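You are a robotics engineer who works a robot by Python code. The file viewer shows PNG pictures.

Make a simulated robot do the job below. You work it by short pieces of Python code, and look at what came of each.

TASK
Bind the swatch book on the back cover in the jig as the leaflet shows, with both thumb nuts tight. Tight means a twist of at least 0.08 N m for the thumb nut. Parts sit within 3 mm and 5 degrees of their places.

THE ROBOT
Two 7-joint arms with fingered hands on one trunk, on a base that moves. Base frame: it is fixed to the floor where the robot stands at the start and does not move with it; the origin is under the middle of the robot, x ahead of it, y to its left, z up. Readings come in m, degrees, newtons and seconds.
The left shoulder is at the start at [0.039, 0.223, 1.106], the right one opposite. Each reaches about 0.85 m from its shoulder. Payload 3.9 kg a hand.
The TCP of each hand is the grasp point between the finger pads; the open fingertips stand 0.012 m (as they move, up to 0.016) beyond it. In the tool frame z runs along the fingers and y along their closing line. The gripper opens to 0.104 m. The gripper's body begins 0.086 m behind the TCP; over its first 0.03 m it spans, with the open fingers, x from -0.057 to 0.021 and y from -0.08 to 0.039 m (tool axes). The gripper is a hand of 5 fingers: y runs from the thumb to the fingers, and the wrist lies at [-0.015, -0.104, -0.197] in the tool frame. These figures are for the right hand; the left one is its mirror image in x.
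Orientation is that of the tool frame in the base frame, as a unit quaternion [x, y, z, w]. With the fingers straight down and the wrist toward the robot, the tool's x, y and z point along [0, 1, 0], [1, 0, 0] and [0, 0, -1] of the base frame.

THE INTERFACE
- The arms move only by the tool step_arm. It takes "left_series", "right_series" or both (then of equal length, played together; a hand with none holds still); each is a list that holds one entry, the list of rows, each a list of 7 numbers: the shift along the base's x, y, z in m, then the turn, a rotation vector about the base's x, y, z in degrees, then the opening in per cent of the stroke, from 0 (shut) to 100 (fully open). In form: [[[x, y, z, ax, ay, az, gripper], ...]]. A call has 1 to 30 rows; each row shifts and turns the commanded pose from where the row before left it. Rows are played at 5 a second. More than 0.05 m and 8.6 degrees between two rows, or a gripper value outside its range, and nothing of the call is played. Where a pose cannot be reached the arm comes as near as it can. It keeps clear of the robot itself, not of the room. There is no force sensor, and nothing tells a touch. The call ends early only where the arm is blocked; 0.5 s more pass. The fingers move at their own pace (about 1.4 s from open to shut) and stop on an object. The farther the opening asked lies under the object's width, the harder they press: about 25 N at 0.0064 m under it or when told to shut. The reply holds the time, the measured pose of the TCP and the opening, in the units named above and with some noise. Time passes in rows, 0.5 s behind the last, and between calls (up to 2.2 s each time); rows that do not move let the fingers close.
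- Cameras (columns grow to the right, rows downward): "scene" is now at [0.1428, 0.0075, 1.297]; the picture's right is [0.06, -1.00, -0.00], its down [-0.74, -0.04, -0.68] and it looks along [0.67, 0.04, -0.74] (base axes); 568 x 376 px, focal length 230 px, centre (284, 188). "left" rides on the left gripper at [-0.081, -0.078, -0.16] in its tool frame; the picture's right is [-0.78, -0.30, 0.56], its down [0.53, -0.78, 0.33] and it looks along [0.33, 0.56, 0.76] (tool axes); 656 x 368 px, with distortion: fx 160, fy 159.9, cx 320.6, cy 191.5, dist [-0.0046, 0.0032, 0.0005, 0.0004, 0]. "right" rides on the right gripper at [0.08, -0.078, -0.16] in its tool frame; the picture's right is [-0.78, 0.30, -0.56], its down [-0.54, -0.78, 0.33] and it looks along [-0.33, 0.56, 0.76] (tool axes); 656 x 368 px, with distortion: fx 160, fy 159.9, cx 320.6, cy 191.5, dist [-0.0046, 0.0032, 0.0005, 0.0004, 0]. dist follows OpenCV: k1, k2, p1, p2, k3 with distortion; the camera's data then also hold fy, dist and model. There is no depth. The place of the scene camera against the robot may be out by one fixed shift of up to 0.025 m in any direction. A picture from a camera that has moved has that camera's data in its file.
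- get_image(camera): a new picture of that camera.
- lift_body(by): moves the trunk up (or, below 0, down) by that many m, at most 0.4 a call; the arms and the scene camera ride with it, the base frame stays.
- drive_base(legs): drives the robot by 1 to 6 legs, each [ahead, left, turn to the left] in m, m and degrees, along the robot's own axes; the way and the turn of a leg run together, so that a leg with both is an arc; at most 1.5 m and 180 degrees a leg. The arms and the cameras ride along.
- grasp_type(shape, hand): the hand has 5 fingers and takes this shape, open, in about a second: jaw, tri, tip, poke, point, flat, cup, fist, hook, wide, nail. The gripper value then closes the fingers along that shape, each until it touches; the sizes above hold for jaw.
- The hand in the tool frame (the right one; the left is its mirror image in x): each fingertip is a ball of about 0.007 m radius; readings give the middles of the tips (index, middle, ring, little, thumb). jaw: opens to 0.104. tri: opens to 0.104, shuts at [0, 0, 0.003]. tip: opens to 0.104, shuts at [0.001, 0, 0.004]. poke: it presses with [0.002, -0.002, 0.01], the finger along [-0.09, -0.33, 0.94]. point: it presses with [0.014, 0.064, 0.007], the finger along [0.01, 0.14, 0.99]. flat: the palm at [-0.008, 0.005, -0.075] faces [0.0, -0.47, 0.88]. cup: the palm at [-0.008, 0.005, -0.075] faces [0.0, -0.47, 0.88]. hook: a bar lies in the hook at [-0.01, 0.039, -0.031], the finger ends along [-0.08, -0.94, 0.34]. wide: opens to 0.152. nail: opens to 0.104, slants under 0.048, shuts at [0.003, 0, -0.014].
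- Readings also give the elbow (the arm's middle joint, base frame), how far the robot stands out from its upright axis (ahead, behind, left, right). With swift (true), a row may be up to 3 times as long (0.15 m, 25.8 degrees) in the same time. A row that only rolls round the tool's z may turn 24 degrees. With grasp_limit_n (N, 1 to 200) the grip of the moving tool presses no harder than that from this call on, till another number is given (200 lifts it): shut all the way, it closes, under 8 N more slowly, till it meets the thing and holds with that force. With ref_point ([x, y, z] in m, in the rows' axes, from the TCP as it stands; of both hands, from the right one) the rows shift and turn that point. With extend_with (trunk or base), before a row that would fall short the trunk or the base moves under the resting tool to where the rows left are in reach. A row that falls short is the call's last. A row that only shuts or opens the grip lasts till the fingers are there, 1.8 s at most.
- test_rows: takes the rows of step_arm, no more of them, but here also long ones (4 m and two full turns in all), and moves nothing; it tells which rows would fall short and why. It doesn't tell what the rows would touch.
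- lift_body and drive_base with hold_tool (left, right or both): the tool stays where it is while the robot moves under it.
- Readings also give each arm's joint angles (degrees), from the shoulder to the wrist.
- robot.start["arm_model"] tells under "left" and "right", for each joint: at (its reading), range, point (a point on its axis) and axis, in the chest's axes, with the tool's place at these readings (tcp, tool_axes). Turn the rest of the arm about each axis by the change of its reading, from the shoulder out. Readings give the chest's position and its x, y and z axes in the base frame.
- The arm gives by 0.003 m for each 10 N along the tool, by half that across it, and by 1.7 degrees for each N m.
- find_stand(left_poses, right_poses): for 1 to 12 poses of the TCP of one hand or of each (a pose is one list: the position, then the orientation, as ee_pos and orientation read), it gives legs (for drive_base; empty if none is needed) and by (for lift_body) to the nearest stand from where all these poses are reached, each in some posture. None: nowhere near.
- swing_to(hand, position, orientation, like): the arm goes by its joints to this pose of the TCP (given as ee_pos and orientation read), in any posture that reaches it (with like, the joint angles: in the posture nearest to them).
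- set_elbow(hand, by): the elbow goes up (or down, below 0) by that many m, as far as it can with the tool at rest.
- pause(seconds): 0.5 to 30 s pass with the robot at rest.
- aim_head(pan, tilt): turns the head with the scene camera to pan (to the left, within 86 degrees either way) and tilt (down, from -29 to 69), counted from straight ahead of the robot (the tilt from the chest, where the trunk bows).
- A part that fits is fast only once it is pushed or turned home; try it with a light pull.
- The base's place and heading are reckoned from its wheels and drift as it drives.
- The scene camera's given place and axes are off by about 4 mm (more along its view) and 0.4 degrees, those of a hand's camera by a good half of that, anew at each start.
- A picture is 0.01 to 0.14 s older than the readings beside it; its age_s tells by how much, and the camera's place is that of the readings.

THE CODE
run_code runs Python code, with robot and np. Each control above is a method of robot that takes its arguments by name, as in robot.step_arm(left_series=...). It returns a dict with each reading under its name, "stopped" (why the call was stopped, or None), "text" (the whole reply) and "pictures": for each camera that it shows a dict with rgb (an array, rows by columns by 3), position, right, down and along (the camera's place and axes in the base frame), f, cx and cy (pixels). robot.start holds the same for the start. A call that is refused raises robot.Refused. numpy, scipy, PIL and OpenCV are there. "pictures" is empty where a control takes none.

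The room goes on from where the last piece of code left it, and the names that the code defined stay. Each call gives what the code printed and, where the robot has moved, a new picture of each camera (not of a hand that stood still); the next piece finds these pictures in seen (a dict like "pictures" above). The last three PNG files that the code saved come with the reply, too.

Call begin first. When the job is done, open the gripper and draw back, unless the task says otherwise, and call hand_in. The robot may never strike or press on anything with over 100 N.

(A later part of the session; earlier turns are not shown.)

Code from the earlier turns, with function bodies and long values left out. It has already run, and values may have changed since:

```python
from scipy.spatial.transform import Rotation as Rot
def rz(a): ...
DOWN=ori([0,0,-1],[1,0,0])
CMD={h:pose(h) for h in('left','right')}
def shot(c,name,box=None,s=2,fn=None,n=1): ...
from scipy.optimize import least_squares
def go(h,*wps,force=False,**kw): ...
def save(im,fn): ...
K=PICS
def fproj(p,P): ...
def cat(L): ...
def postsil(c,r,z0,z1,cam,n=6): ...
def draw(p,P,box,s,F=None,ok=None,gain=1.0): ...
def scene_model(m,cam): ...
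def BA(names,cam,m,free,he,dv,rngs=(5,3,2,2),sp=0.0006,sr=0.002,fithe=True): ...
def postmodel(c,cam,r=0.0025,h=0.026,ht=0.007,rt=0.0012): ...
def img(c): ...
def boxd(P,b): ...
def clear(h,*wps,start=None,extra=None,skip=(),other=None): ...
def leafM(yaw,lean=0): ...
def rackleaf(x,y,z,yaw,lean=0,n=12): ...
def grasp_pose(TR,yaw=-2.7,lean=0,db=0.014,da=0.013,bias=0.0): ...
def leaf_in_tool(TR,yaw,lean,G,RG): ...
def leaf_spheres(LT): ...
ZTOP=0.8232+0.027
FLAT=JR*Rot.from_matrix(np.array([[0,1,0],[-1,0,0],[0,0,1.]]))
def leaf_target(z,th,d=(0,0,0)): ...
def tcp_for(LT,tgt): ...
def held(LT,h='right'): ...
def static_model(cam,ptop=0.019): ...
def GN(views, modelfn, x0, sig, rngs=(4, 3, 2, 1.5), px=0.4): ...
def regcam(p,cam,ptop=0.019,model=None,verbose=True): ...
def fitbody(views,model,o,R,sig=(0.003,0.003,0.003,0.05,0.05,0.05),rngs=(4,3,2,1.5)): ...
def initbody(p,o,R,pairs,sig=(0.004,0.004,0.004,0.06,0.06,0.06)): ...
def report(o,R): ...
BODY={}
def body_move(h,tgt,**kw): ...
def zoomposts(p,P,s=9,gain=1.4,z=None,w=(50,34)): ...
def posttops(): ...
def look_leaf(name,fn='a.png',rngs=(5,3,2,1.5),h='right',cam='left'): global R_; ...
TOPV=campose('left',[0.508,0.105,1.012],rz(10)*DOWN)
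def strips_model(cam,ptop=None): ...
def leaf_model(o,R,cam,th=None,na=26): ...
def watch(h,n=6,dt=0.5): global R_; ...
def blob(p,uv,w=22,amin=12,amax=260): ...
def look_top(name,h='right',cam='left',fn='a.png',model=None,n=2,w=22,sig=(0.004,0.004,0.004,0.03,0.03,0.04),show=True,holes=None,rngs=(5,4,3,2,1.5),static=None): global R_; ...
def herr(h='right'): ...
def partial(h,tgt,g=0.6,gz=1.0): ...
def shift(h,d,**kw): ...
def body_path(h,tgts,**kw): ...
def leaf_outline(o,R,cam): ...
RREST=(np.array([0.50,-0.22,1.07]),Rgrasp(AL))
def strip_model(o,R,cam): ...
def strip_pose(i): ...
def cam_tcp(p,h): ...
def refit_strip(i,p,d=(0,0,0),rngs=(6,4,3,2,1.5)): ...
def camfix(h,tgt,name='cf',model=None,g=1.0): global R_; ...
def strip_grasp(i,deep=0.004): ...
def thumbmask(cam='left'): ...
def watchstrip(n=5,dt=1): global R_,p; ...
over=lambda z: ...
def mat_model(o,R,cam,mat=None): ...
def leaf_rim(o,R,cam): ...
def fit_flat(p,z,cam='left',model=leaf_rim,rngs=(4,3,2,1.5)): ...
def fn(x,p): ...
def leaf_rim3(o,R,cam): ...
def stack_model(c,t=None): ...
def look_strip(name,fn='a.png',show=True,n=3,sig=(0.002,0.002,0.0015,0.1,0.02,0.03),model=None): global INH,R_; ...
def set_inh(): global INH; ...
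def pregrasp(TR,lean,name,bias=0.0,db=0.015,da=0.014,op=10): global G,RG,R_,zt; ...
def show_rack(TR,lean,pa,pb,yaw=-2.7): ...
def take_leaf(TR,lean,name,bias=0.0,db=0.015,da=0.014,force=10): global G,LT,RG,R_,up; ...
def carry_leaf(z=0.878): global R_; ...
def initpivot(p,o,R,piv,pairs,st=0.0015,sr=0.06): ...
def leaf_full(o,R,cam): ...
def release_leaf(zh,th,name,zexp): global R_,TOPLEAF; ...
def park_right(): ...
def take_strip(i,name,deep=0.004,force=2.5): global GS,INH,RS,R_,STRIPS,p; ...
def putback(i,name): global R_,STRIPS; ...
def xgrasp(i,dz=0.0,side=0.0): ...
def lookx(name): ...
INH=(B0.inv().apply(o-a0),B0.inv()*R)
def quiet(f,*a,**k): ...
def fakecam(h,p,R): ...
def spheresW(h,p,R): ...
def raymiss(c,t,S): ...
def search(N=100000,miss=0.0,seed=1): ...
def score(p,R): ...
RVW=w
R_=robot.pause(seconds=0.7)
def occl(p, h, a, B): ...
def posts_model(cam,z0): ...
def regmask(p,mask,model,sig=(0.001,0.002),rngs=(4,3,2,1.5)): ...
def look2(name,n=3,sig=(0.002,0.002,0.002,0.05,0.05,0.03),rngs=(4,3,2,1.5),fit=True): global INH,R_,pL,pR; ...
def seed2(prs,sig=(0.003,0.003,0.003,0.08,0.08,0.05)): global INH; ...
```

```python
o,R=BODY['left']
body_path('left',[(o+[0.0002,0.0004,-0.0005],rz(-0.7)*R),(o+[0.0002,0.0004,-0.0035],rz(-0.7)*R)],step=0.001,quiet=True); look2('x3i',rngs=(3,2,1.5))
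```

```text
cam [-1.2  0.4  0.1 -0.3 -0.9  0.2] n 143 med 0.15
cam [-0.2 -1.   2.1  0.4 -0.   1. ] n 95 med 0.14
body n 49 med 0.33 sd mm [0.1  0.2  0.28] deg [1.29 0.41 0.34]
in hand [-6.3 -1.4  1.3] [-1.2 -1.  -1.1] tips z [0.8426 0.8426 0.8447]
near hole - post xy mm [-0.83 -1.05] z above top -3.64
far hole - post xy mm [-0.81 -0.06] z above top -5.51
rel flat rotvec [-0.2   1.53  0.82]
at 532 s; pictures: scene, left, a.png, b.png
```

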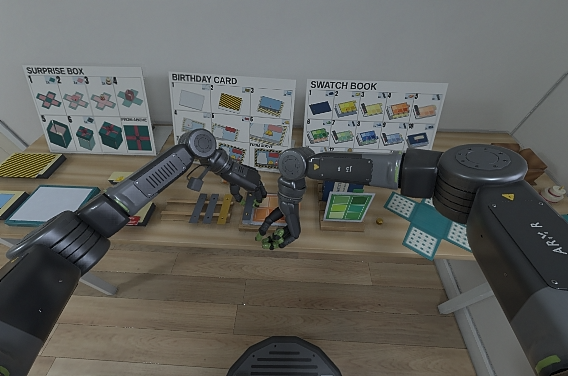

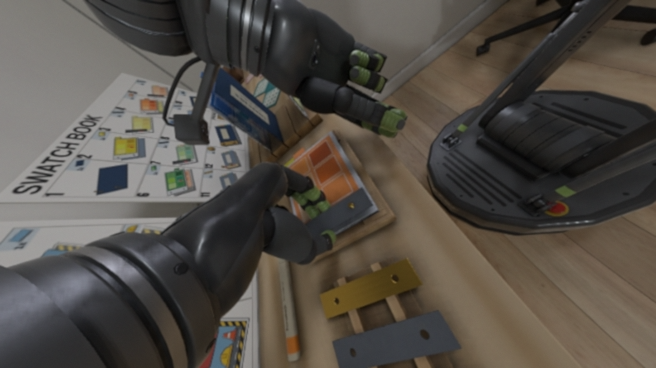

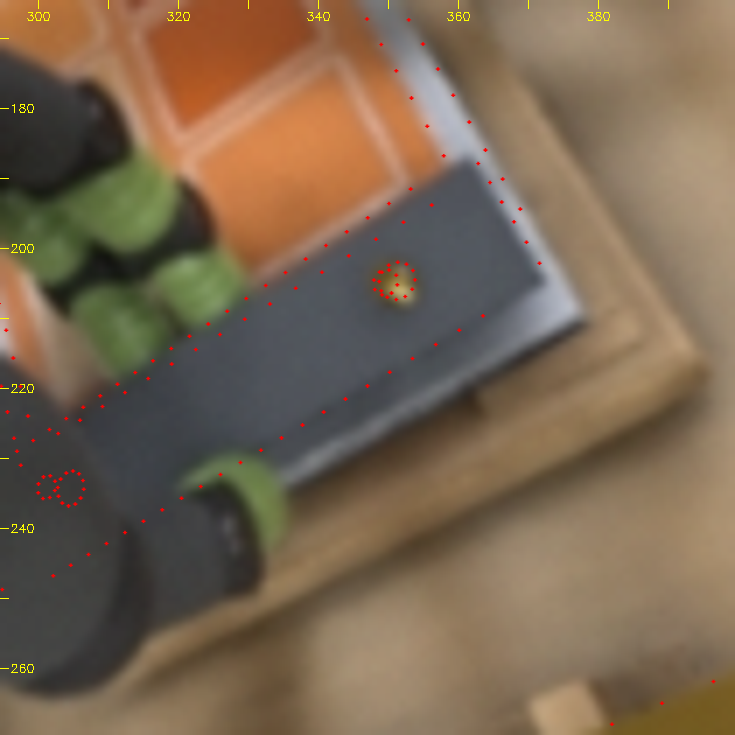

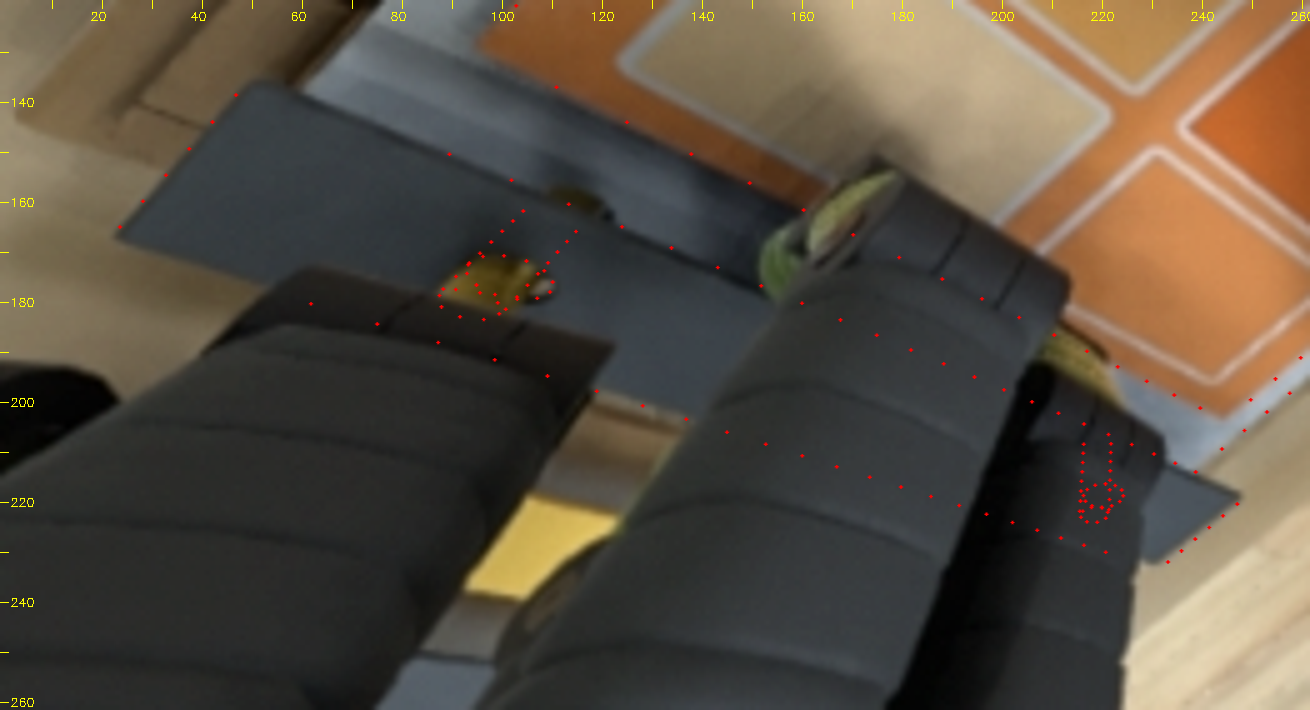

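```python
shift('left',np.array([0.0006,0.0005,-0.002]),step=0.001,quiet=True)
def letgo(name):
    global R_
    a,B=CMD['left']
    go('left',(None,None,36),quiet=True); R_=robot.pause(seconds=0.7)
    go('left',(a+[0,0,0.02],B),(a+[0,0.03,0.05],B),step=0.006,quiet=True); R_=robot.pause(seconds=0.5)
    shot('left',name+'L',n=2); shot('right',name+'R',n=2)
    save(draw(K[name+'R'],posttops(),(0,100,300,262),4.5,gain=1.5),'b.png'); save(draw(K[name+'L'],posttops(),(290,130,420,260),6,gain=1.5),'a.png')
letgo('x3j')
```

```text
at 539 s; pictures: scene, left, b.png, a.png
```

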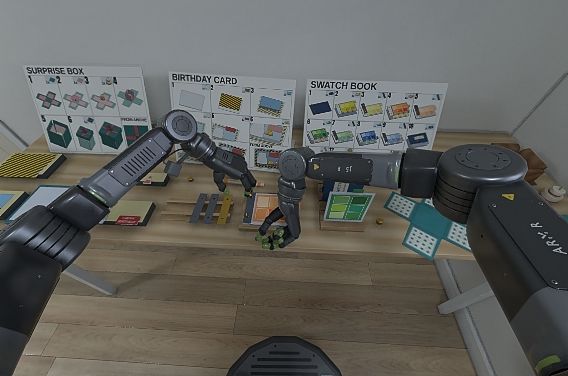

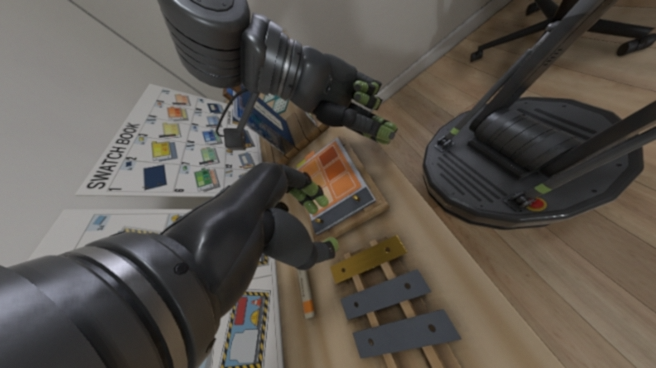

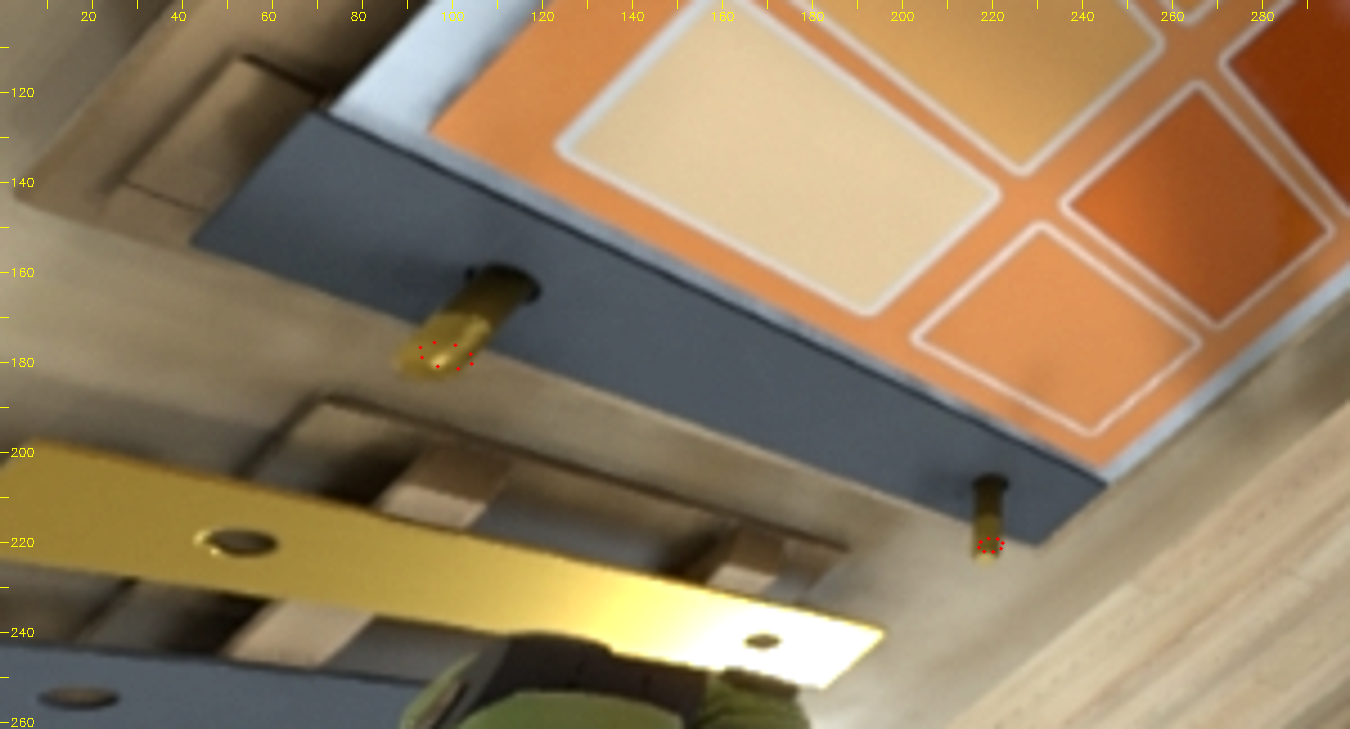

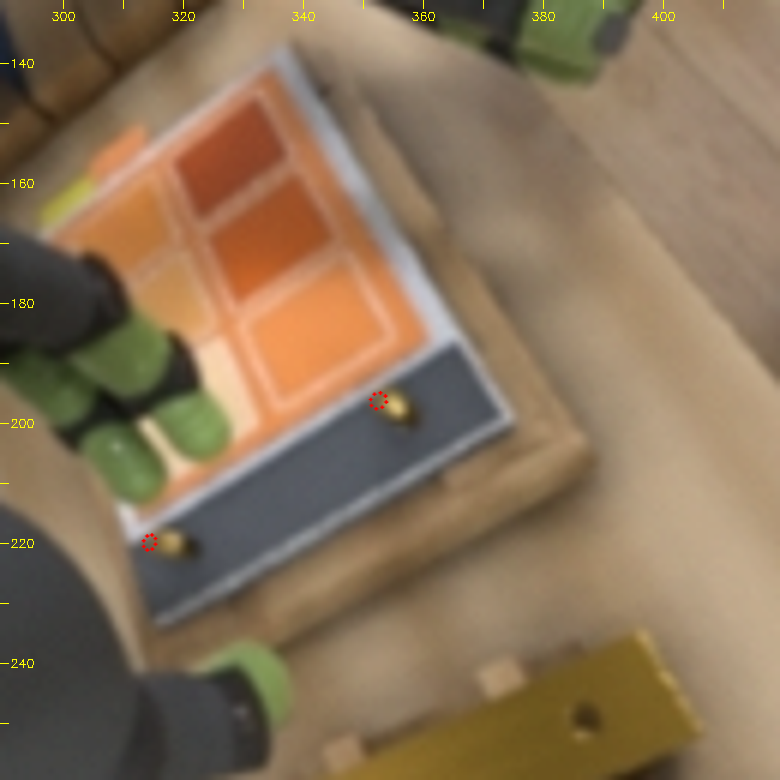

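```python
def rback():
    w=[RVW[1],RVW[0],RREST]; go('right',*w,step=0.03,ang=7,quiet=True)
rback()
go('left',((0.55,0.20,0.895),rz(-40)*DOWN,15),(TOPV[0]+[0,0,0.02],TOPV[1]),TOPV,step=0.03,quiet=True); R_=robot.pause(seconds=0.5)
print(R_['left_joint angles'],R_['right_joint angles'])
p=regcam(shot('left','sp2top',n=3),'left',model=strips_model)
o,R=fitbody([(p,'left')],strip_model,*leaf_target(0.832,0),sig=(0.001,0.001,0.002,0.01,0.01,0.02)); report(o,R); print(o)
save(draw(p,np.vstack([strip_model(o,R,p['position'])[0],posttops()]),(390,130,656,368),3.6,gain=1.2),'b.png')
TRg=np.array([0.4615,-0.2345,0.955])
pa,pb=pregrasp(TRg,-1.2,'gr')
```

```text
[51.2, 36.9, -56.1, 92.9, 28.8, -75.7, 56.2] [93.5, 70.3, -88.3, 110.5, -88.2, 41.0, -126.0]
cam [-0.7 -0.4  0.4  0.7 -0.3  0.4] n 89 med 0.25
body n 67 med 0.11 sd mm [0.15 0.06 0.34] deg [0.56 0.49 0.11]
near hole - post xy mm [1.18 0.13] z above top -13.74
far hole - post xy mm [1.19 0.33] z above top -13.13
rel flat rotvec [-0.   -0.5   0.16]
[0.5114 0.091  0.8368]
right [ 0.4885 -0.2679  1.0007] y [ 0.999 -0.043  0.022] z [ 0.044  0.638 -0.769] op 0.0091 tri [84.4, 77.0, -90.8, 110.4, -88.4, 30.5, -134.2]
   err mm [-0.8  2.  -0.4] deg [-0.3 -0.   0.2]
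right [ 0.4609 -0.24    0.9668] y [ 0.999 -0.041  0.017] z [ 0.039  0.639 -0.769] op 0.0091 tri [84.0, 77.3, -97.8, 117.2, -105.4, 24.6, -118.4]
   err mm [-0.4  1.1  0.1] deg [-0.2  0.3  0.4]
at 552 s; pictures: scene, right, left, b.png, a.png
```

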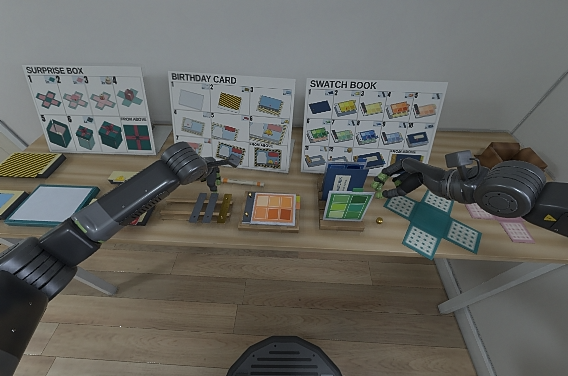

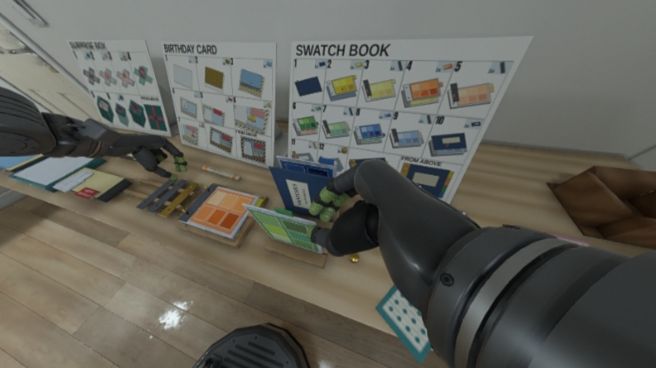

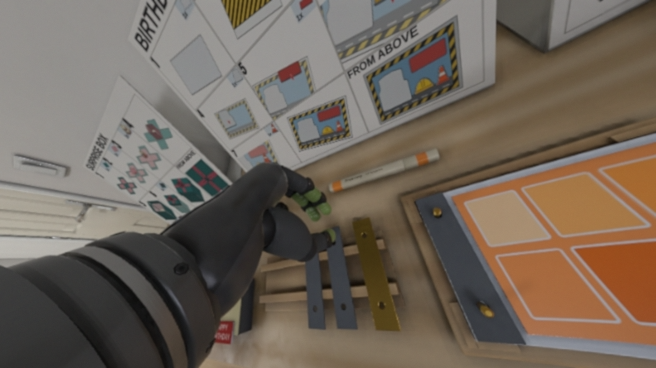

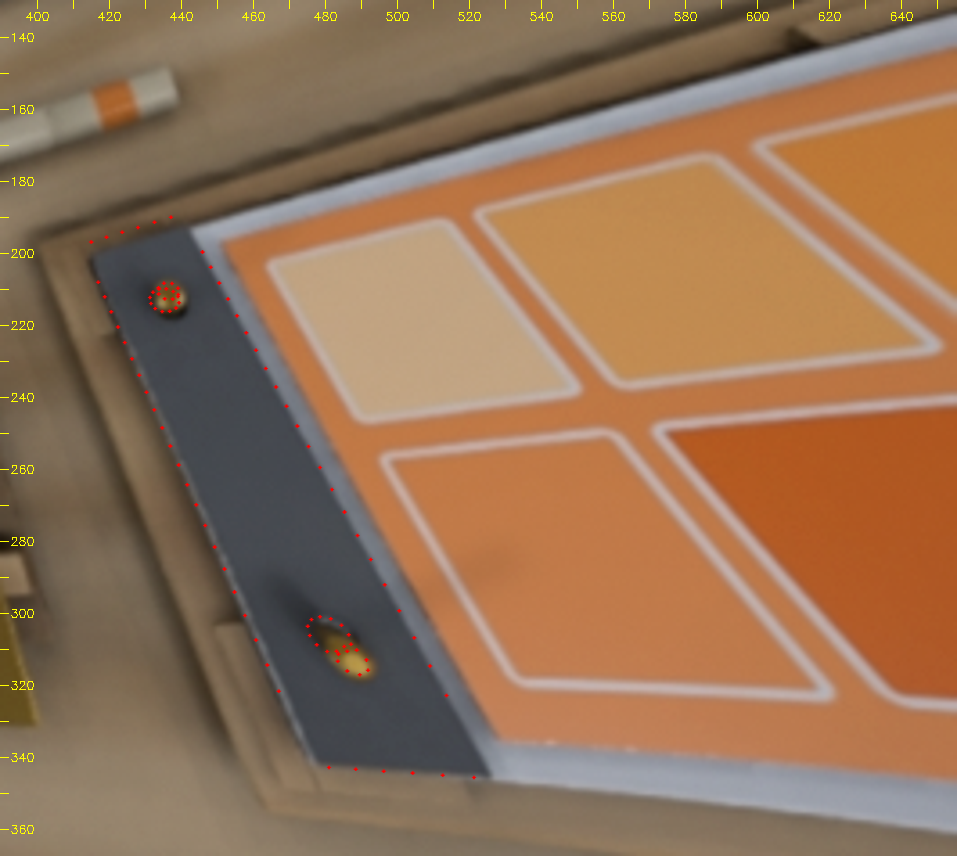

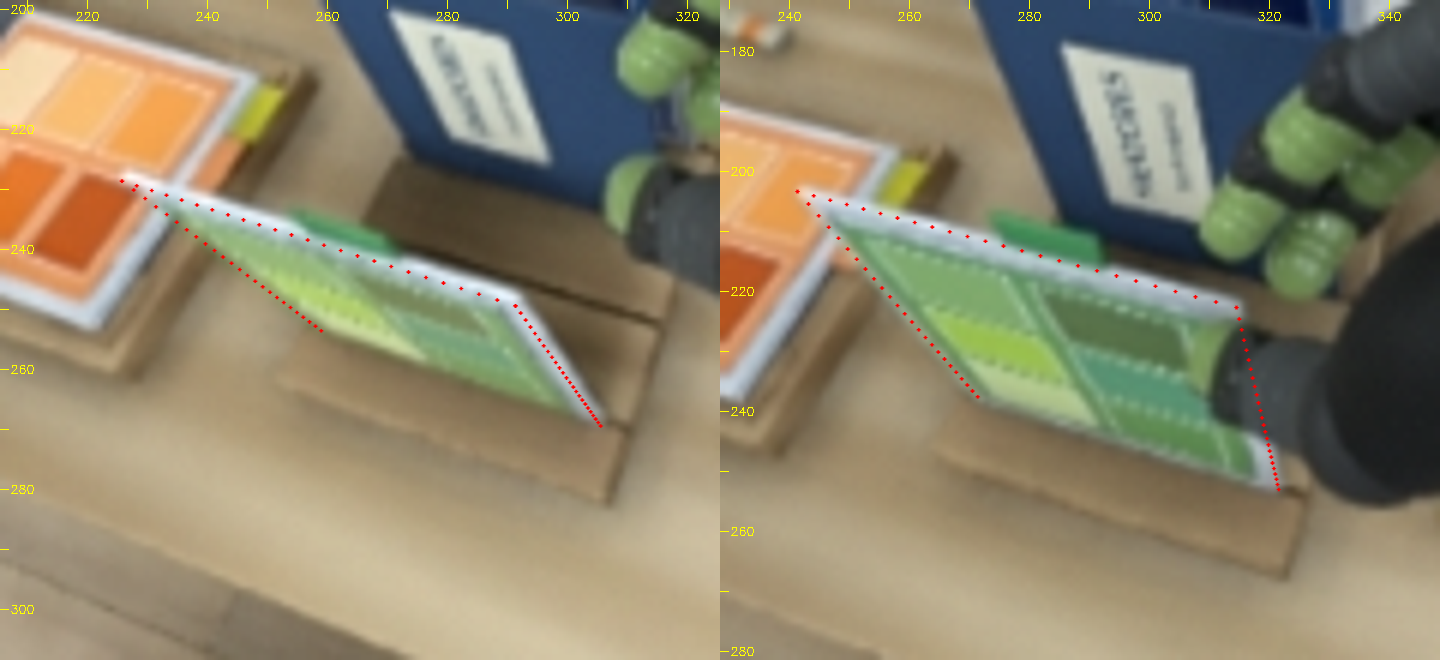

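```python
take_leaf(TRg,-1.2,'gr',0.0)
```

```text
right [ 0.4618 -0.219   0.9437] y [ 0.999 -0.042  0.02 ] z [ 0.043  0.637 -0.77 ] op 0.0091 tri [79.8, 73.9, -97.3, 117.0, -117.1, 23.1, -108.1]
   err mm [-0.9  2.8  0. ] deg [-0.3  0.   0.3]
right [ 0.4617 -0.2192  0.9437] y [ 0.999 -0.042  0.02 ] z [ 0.043  0.637 -0.77 ] op 0.001 tri [79.8, 73.9, -97.2, 117.0, -117.2, 23.1, -108.0]
   err mm [-1.   2.6  0. ] deg [-0.3  0.   0.3]
[10.2  6.7  3.7 -8.6  7.2  3.5  0.1 -8.1  3. ] 0.001
[ 8.3  7.2  3.8 -8.6  7.2  3.5  0.3 -6.4  2.3] 0.0011
right [ 0.4623 -0.2211  0.9683] y [ 0.999 -0.042  0.019] z [ 0.042  0.638 -0.769] op 0.0011 tri [82.8, 75.1, -95.8, 118.6, -111.8, 26.4, -111.0]
   err mm [ 0.1  0.7 -0.4] deg [-0.3  0.1  0.3]
[ 8.3  7.2  3.8 -8.6  7.2  3.5  0.3 -6.4  2.3] 0.0011
[ 8.3  7.2  3.8 -8.6  7.2  3.5  0.3 -6.4  2.3] 0.0011
[ 8.3  7.2  3.8 -8.6  7.2  3.5 -1.8 -7.2  2.2] 0.001
[ 8.   7.   3.6 -8.6  7.2  3.5 -2.  -7.4  1.6] 0.001
at 560 s; pictures: scene, right, a.png
```

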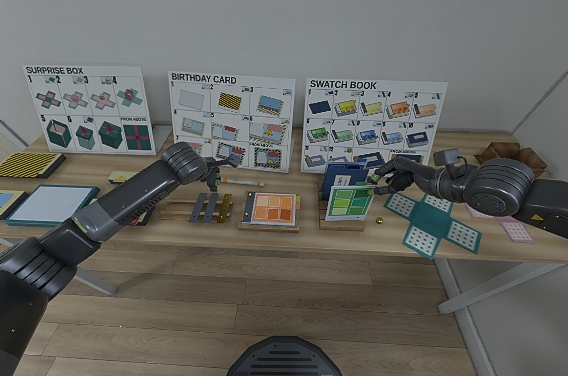

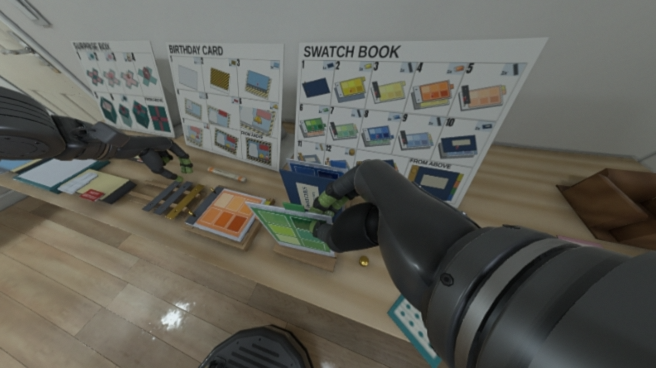

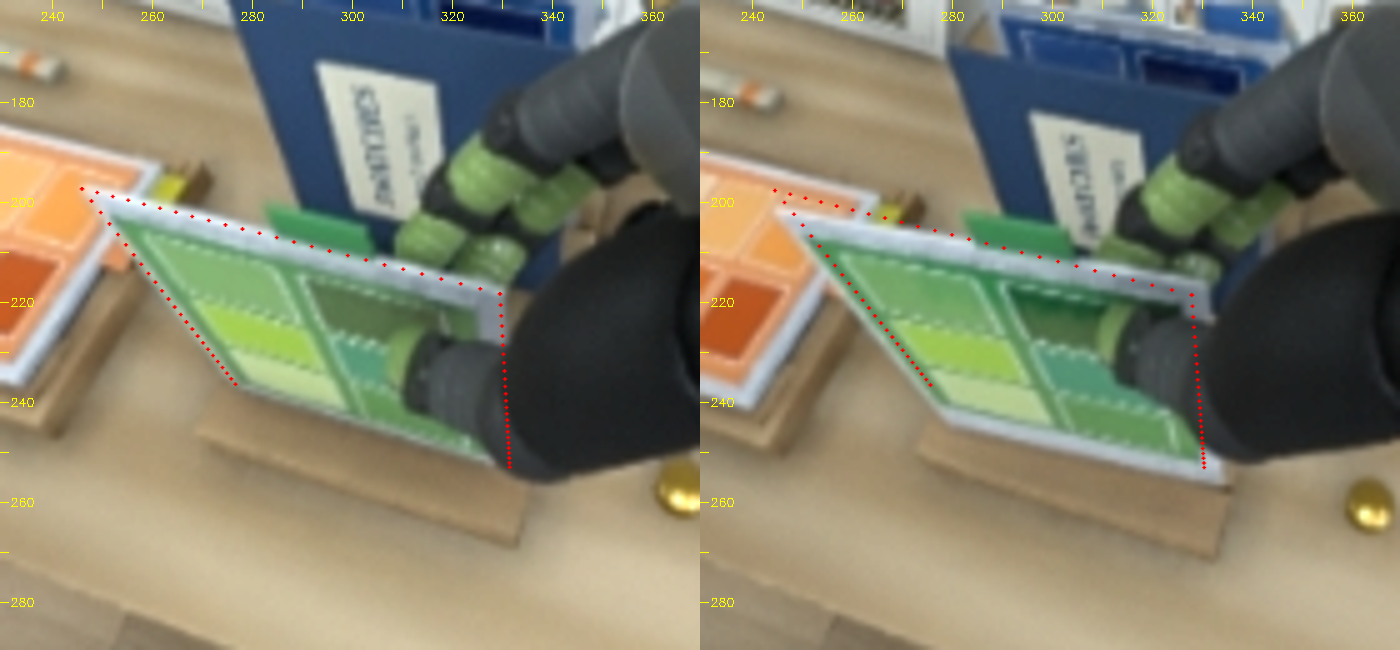

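```python
carry_leaf()
p=regcam(shot('left','gr_t0',n=2),'left',model=strips_model); o,R=BODY['right']
save(draw(p,np.vstack([leaf_model(o,R,p['position'])[0],posttops()]),(390,130,656,368),4,gain=1.2),'a.png')
```

```text
clear {'rack': (0.019, 0, 10), 'jig': (0.037, 2, 1), 'posts': (0.023, 2, 11)}
right [ 0.4582 -0.2196  1.1327] y [ 0.999 -0.043  0.017] z [ 0.041  0.637 -0.77 ] op 0.001 tri [96.3, 75.3, -80.4, 119.4, -89.9, 49.5, -116.8]
   err mm [-0.6  2.  -1. ] deg [-0.3  0.2  0.2]
right [ 0.4622 -0.0294  0.8982] y [-0.011 -0.183 -0.983] z [ 0.673  0.726 -0.142] op 0.0 tri [63.3, 41.6, -90.9, 120.0, -153.0, 51.1, 43.6]
   err mm [ 0.1  2.6 -0.7] deg [-0.5  0.2  0.4]
[ 9.4  5.4  4.1 -8.9  7.5  4.8  0.  -7.6  3.1] 0.0
[ 9.4  5.4  4.1 -8.9  7.5  4.8  0.  -7.6  3.1] 0.0
[ 0.2489 -0.4378  1.0687]
cam [-0.   0.8  0.5  0.3  0.7  1.1] n 88 med 0.28
at 574 s; pictures: scene, right, a.png
```

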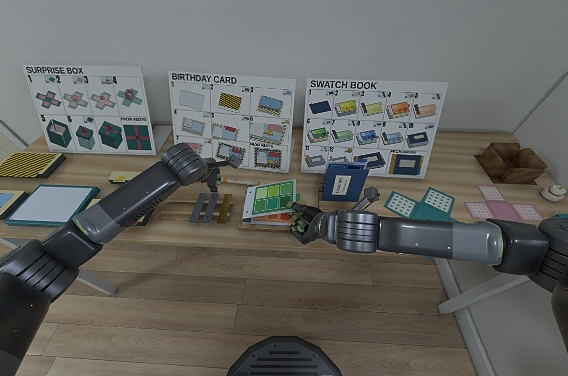

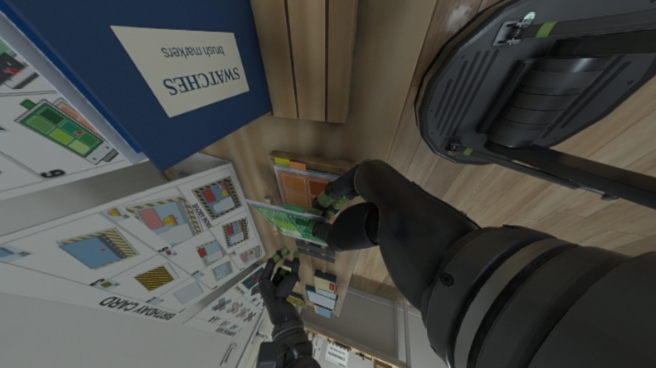

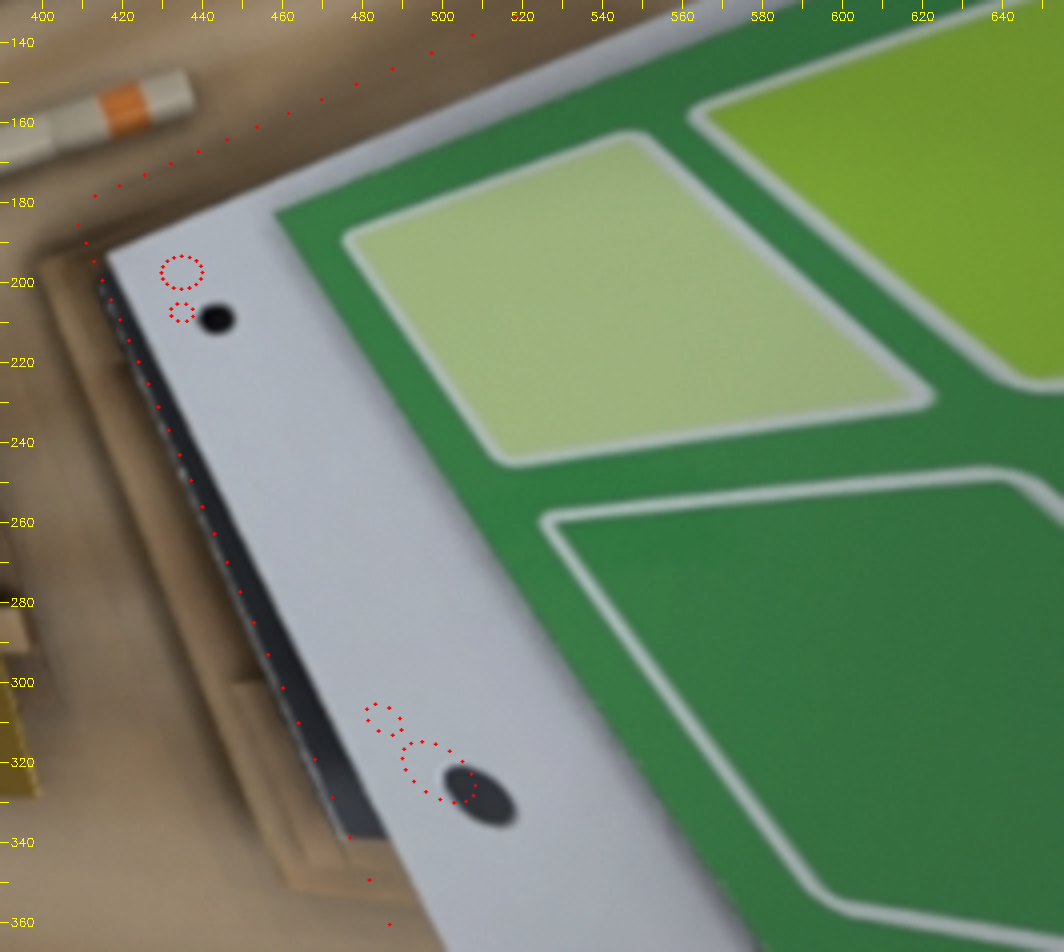

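```python
def first_fit(p,near,far,corner,model=None):
    o,R=BODY['right']; piv=CMD['right'][0]
    o,R=initpivot(p,o,R,piv,[((0,-0.035,-0.0003),near),((0,0.035,-0.0003),far),((-0.012,0.055,0),corner)],st=0.002,sr=0.08)
    o,R=fitbody([(p,'left')],model or leaf_model,o,R); report(o,R); BODY['right']=(o,R)
    save(draw(p,np.vstack([(model or leaf_model)(o,R,p['position'])[0],posttops()]),(390,130,656,368),4,gain=1.2),'a.png')
first_fit(p,(509.3,328.3),(443.5,209),(416,193))
```

```text
pivot [ 0.1 -0.  -0.6 -0.3  0.3  0.2] [-5.6  2.7  1. ]
body n 79 med 0.07 sd mm [0.14 0.04 0.21] deg [0.34 0.64 0.1 ]
near hole - post xy mm [-6.   -4.25] z above top 13.63
far hole - post xy mm [-5.96 -2.85] z above top 12.65
rel flat rotvec [-15.4    0.64   1.25]
at 574 s; pictures: a.png
```

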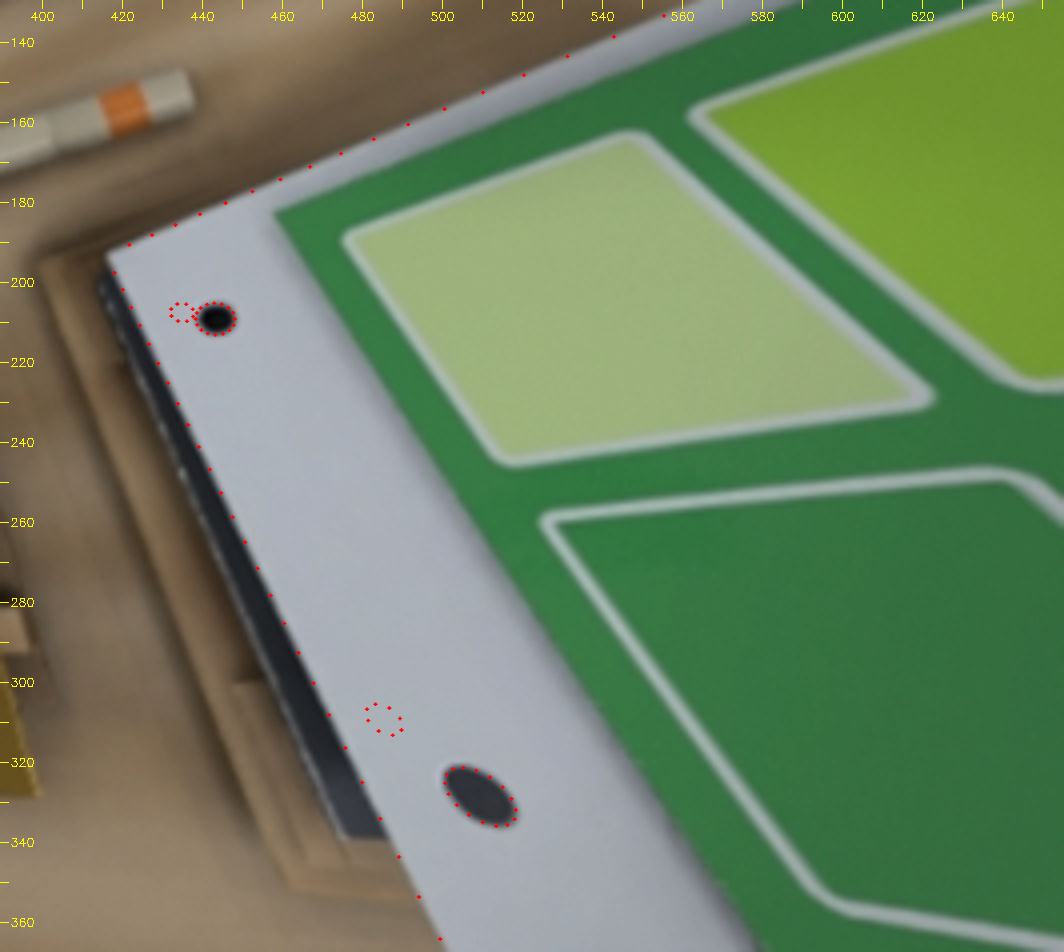

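```python
body_path('right',[leaf_target(ZTOP+0.013,12)],step=0.004,ang=1.5); p=look_top('gr_t1')
body_path('right',[partial('right',leaf_target(ZTOP+0.008,12),0.8)],step=0.002,ang=1); p=look_top('gr_t2',w=12)
```

```text
right [ 0.4639 -0.0281  0.8902] y [ 0.005 -0.118 -0.993] z [ 0.689  0.72  -0.082] op 0.0 tri [59.4, 41.7, -89.4, 118.6, -158.1, 47.5, 46.3]
   err mm [-1.2  1.3 -0.8] deg [-0.2  0.   0.4]
cam [-0.   0.8  0.6  0.2  0.7  0.9] n 88 med 0.26
init res [ 0.  -0.1  0.   0.1]
body n 82 med 0.08 sd mm [0.13 0.04 0.23] deg [0.31 0.61 0.08]
near hole - post xy mm [-0.48  0.8 ] z above top 14.41
far hole - post xy mm [-0.48  0.89] z above top 14.58
rel flat rotvec [-12.06  -0.15   0.05]
right [ 0.4644 -0.0286  0.8853] y [ 0.005 -0.115 -0.993] z [ 0.688  0.721 -0.08 ] op 0.0 tri [58.6, 41.6, -89.4, 117.9, -158.8, 46.8, 46.3]
   err mm [-1.   1.5  0.8] deg [-0.  -0.1  0.6]
cam [0.  0.8 0.6 0.2 0.7 1. ] n 86 med 0.26
init res [-0. -0. -0.  0.]
body n 86 med 0.09 sd mm [0.11 0.04 0.17] deg [0.32 0.44 0.08]
near hole - post xy mm [-0.55 -0.55] z above top 7.25
far hole - post xy mm [-0.56 -0.34] z above top 8.77
rel flat rotvec [-12.34  -1.25   0.04]
at 577 s; pictures: scene, right, a.png
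```

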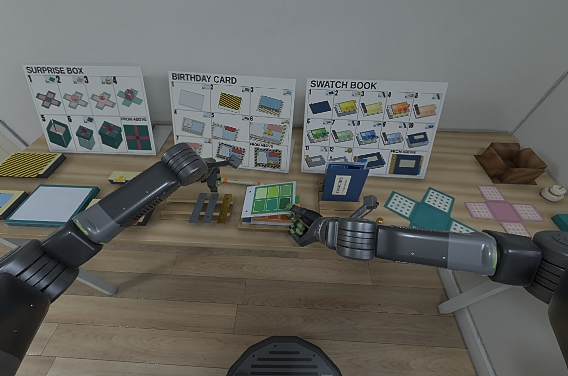

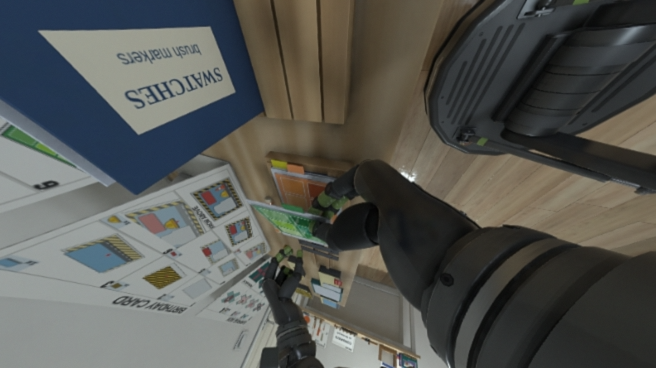

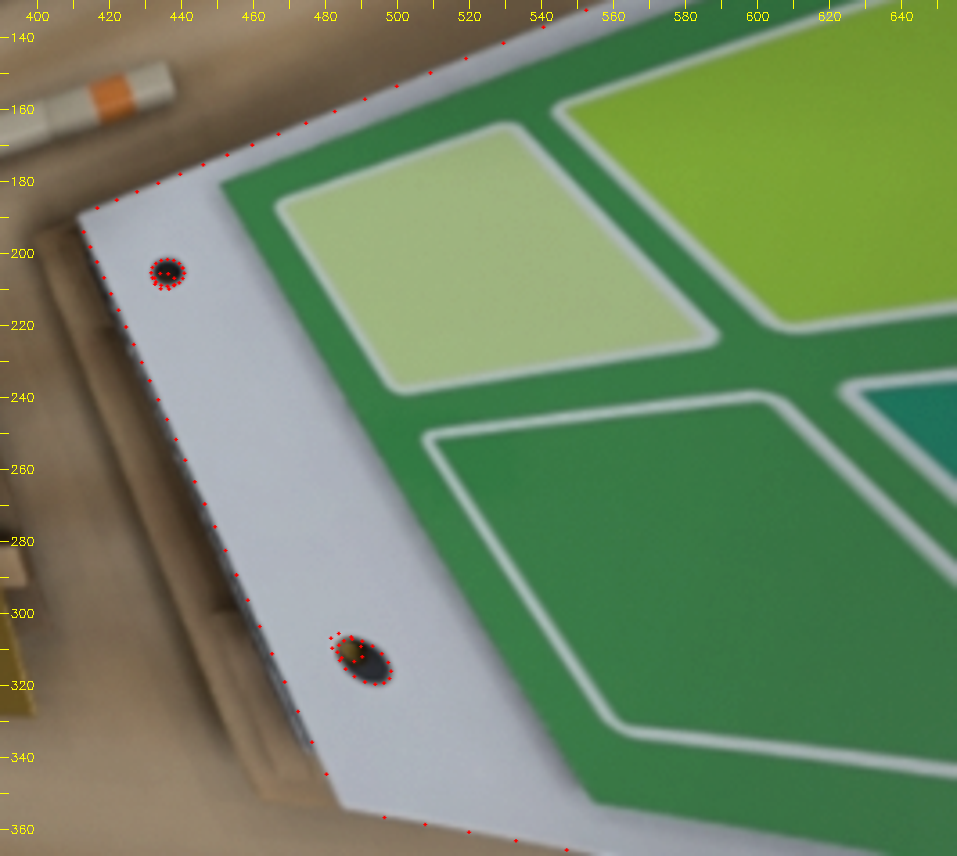

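```python
def ltgt(z,th,g=0.8):
    o,R=partial('right',leaf_target(z,th,np.array([0,0.0002,0])),g); 
    return o,R
body_path('right',[ltgt(ZTOP+0.0045,12)],step=0.002,ang=1); p=look_top('gr_t3',w=12)
```

```text
right [ 0.4646 -0.028   0.8804] y [-0.011 -0.118 -0.993] z [ 0.69   0.718 -0.093] op 0.0 tri [59.9, 41.5, -90.8, 117.5, -158.1, 46.3, 47.1]
   err mm [-1.5  1.6 -0.7] deg [-0.5 -0.2  0.5]
cam [-0.   0.7  0.4  0.3  0.7  1. ] n 87 med 0.27
init res [-0.  0. -0. -0.]
body n 87 med 0.07 sd mm [0.11 0.04 0.17] deg [0.32 0.44 0.08]
near hole - post xy mm [-0.25 -0.23] z above top 3.6
far hole - post xy mm [-0.24 -0.06] z above top 3.92
rel flat rotvec [-12.22  -0.27   0.11]
at 579 s; pictures: scene, right, a.png
```

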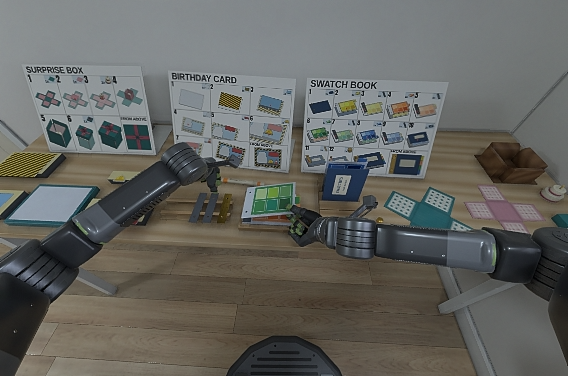

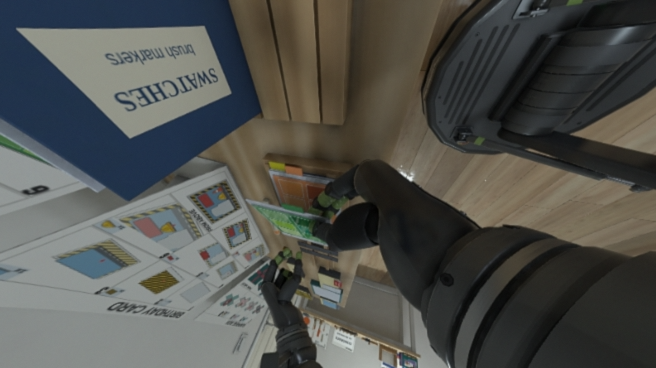

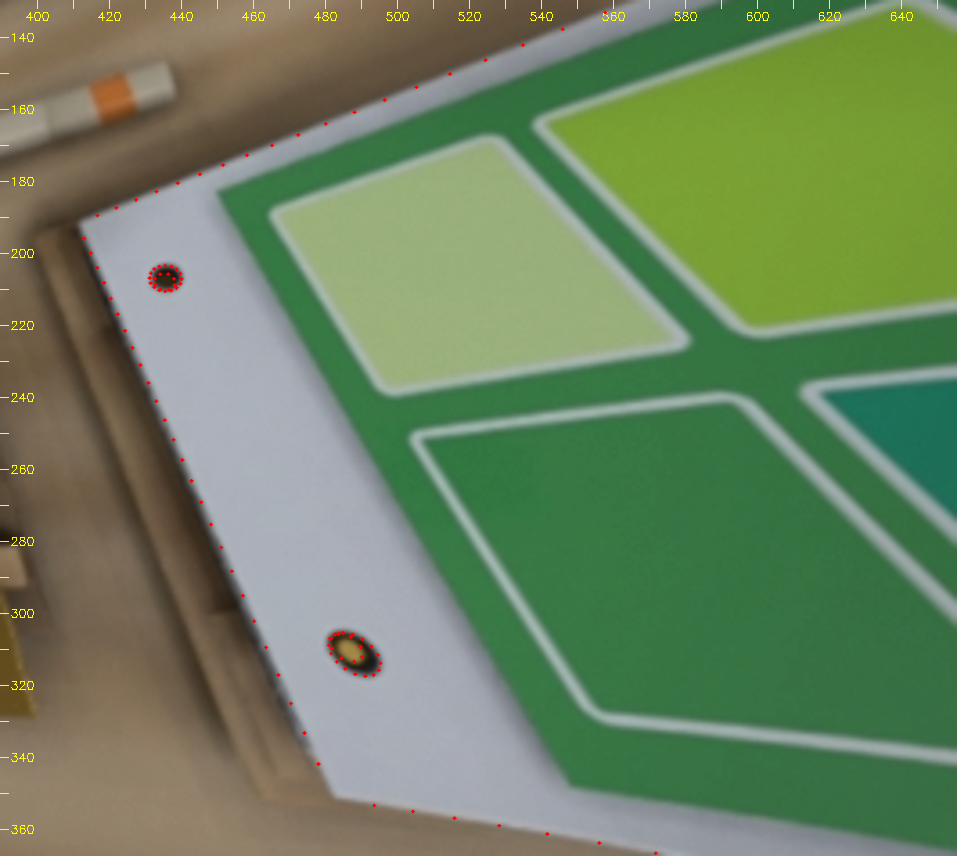

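```python
shift('right',np.array([0.0001,0.0002,-0.006]),step=0.0012); p=look_top('gr_t4',w=12)
```

```text
right [ 0.4654 -0.0279  0.8749] y [-0.01  -0.117 -0.993] z [ 0.687  0.72  -0.092] op 0.0 tri [59.1, 41.3, -90.8, 116.7, -158.8, 45.6, 47.0]
   err mm [-0.8  1.5 -0.2] deg [-0.5 -0.2  0.7]
cam [0.  0.7 0.4 0.2 0.7 0.9] n 86 med 0.26
init res [-0.  0. -0. -0.]
body n 91 med 0.09 sd mm [0.13 0.05 0.18] deg [0.33 0.52 0.08]
near hole - post xy mm [-0.02 -0.5 ] z above top -2.74
far hole - post xy mm [-0.02 -0.34] z above top -1.9
rel flat rotvec [-12.44  -0.7    0.06]
at 581 s; pictures: scene, right, a.png
```

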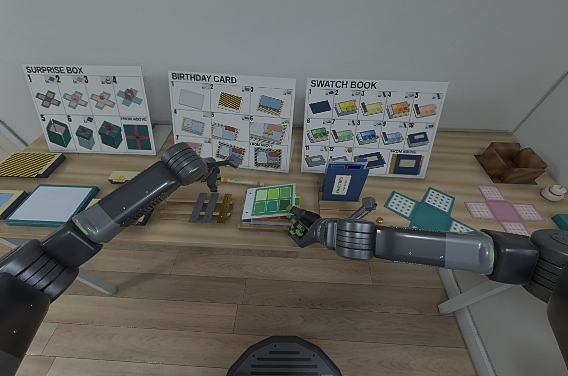

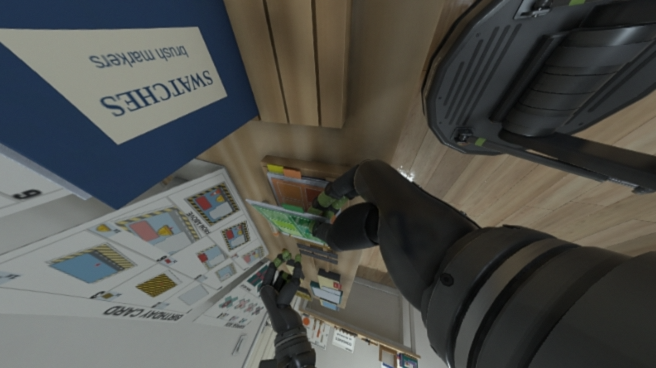

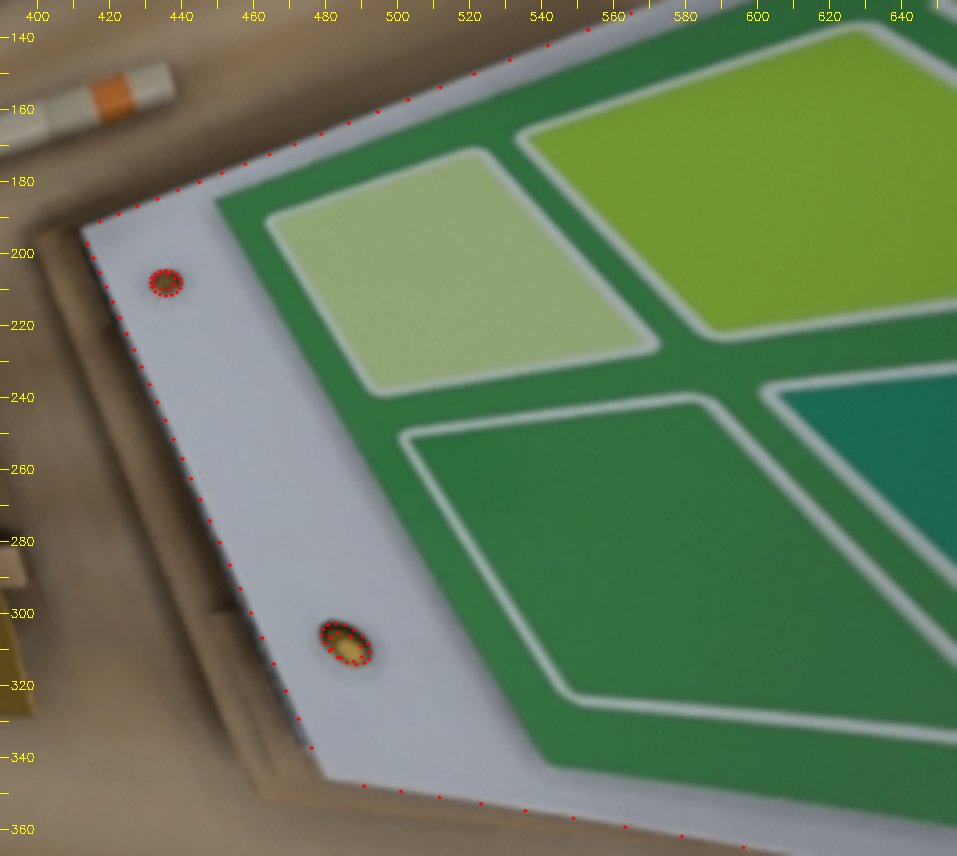

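```python
release_leaf(0.8405,16,'gr_r',0.8342)
```

```text
right [ 0.4651 -0.0263  0.8744] y [-0.032 -0.175 -0.984] z [ 0.69   0.708 -0.148] op 0.0 tri [61.1, 39.6, -91.5, 117.0, -155.7, 50.5, 45.8]
   err mm [-1.2  0.7 -1.3] deg [-0.3  0.2  0.4]
right [ 0.4366 -0.0544  0.8716] y [-0.031 -0.173 -0.985] z [ 0.693  0.707 -0.145] op 0.0074 tri [58.6, 46.0, -92.2, 123.0, -159.5, 49.7, 47.0]
   err mm [-1.6  1.  -0.1] deg [-0.2  0.1  0.2]
cam [0.1 0.8 0.5 0.2 0.6 0.8] n 88 med 0.28
body n 40 med 0.15 sd mm [0.13 0.07 0.29] deg [0.11 0.11 0.12]
near hole - post xy mm [0.98 1.24] z above top -15.35
far hole - post xy mm [0.91 0.02] z above top -15.35
rel flat rotvec [ 0.03 -0.   -1.  ]
z 0.8348487423417001
at 589 s; pictures: scene, right, a.png
```

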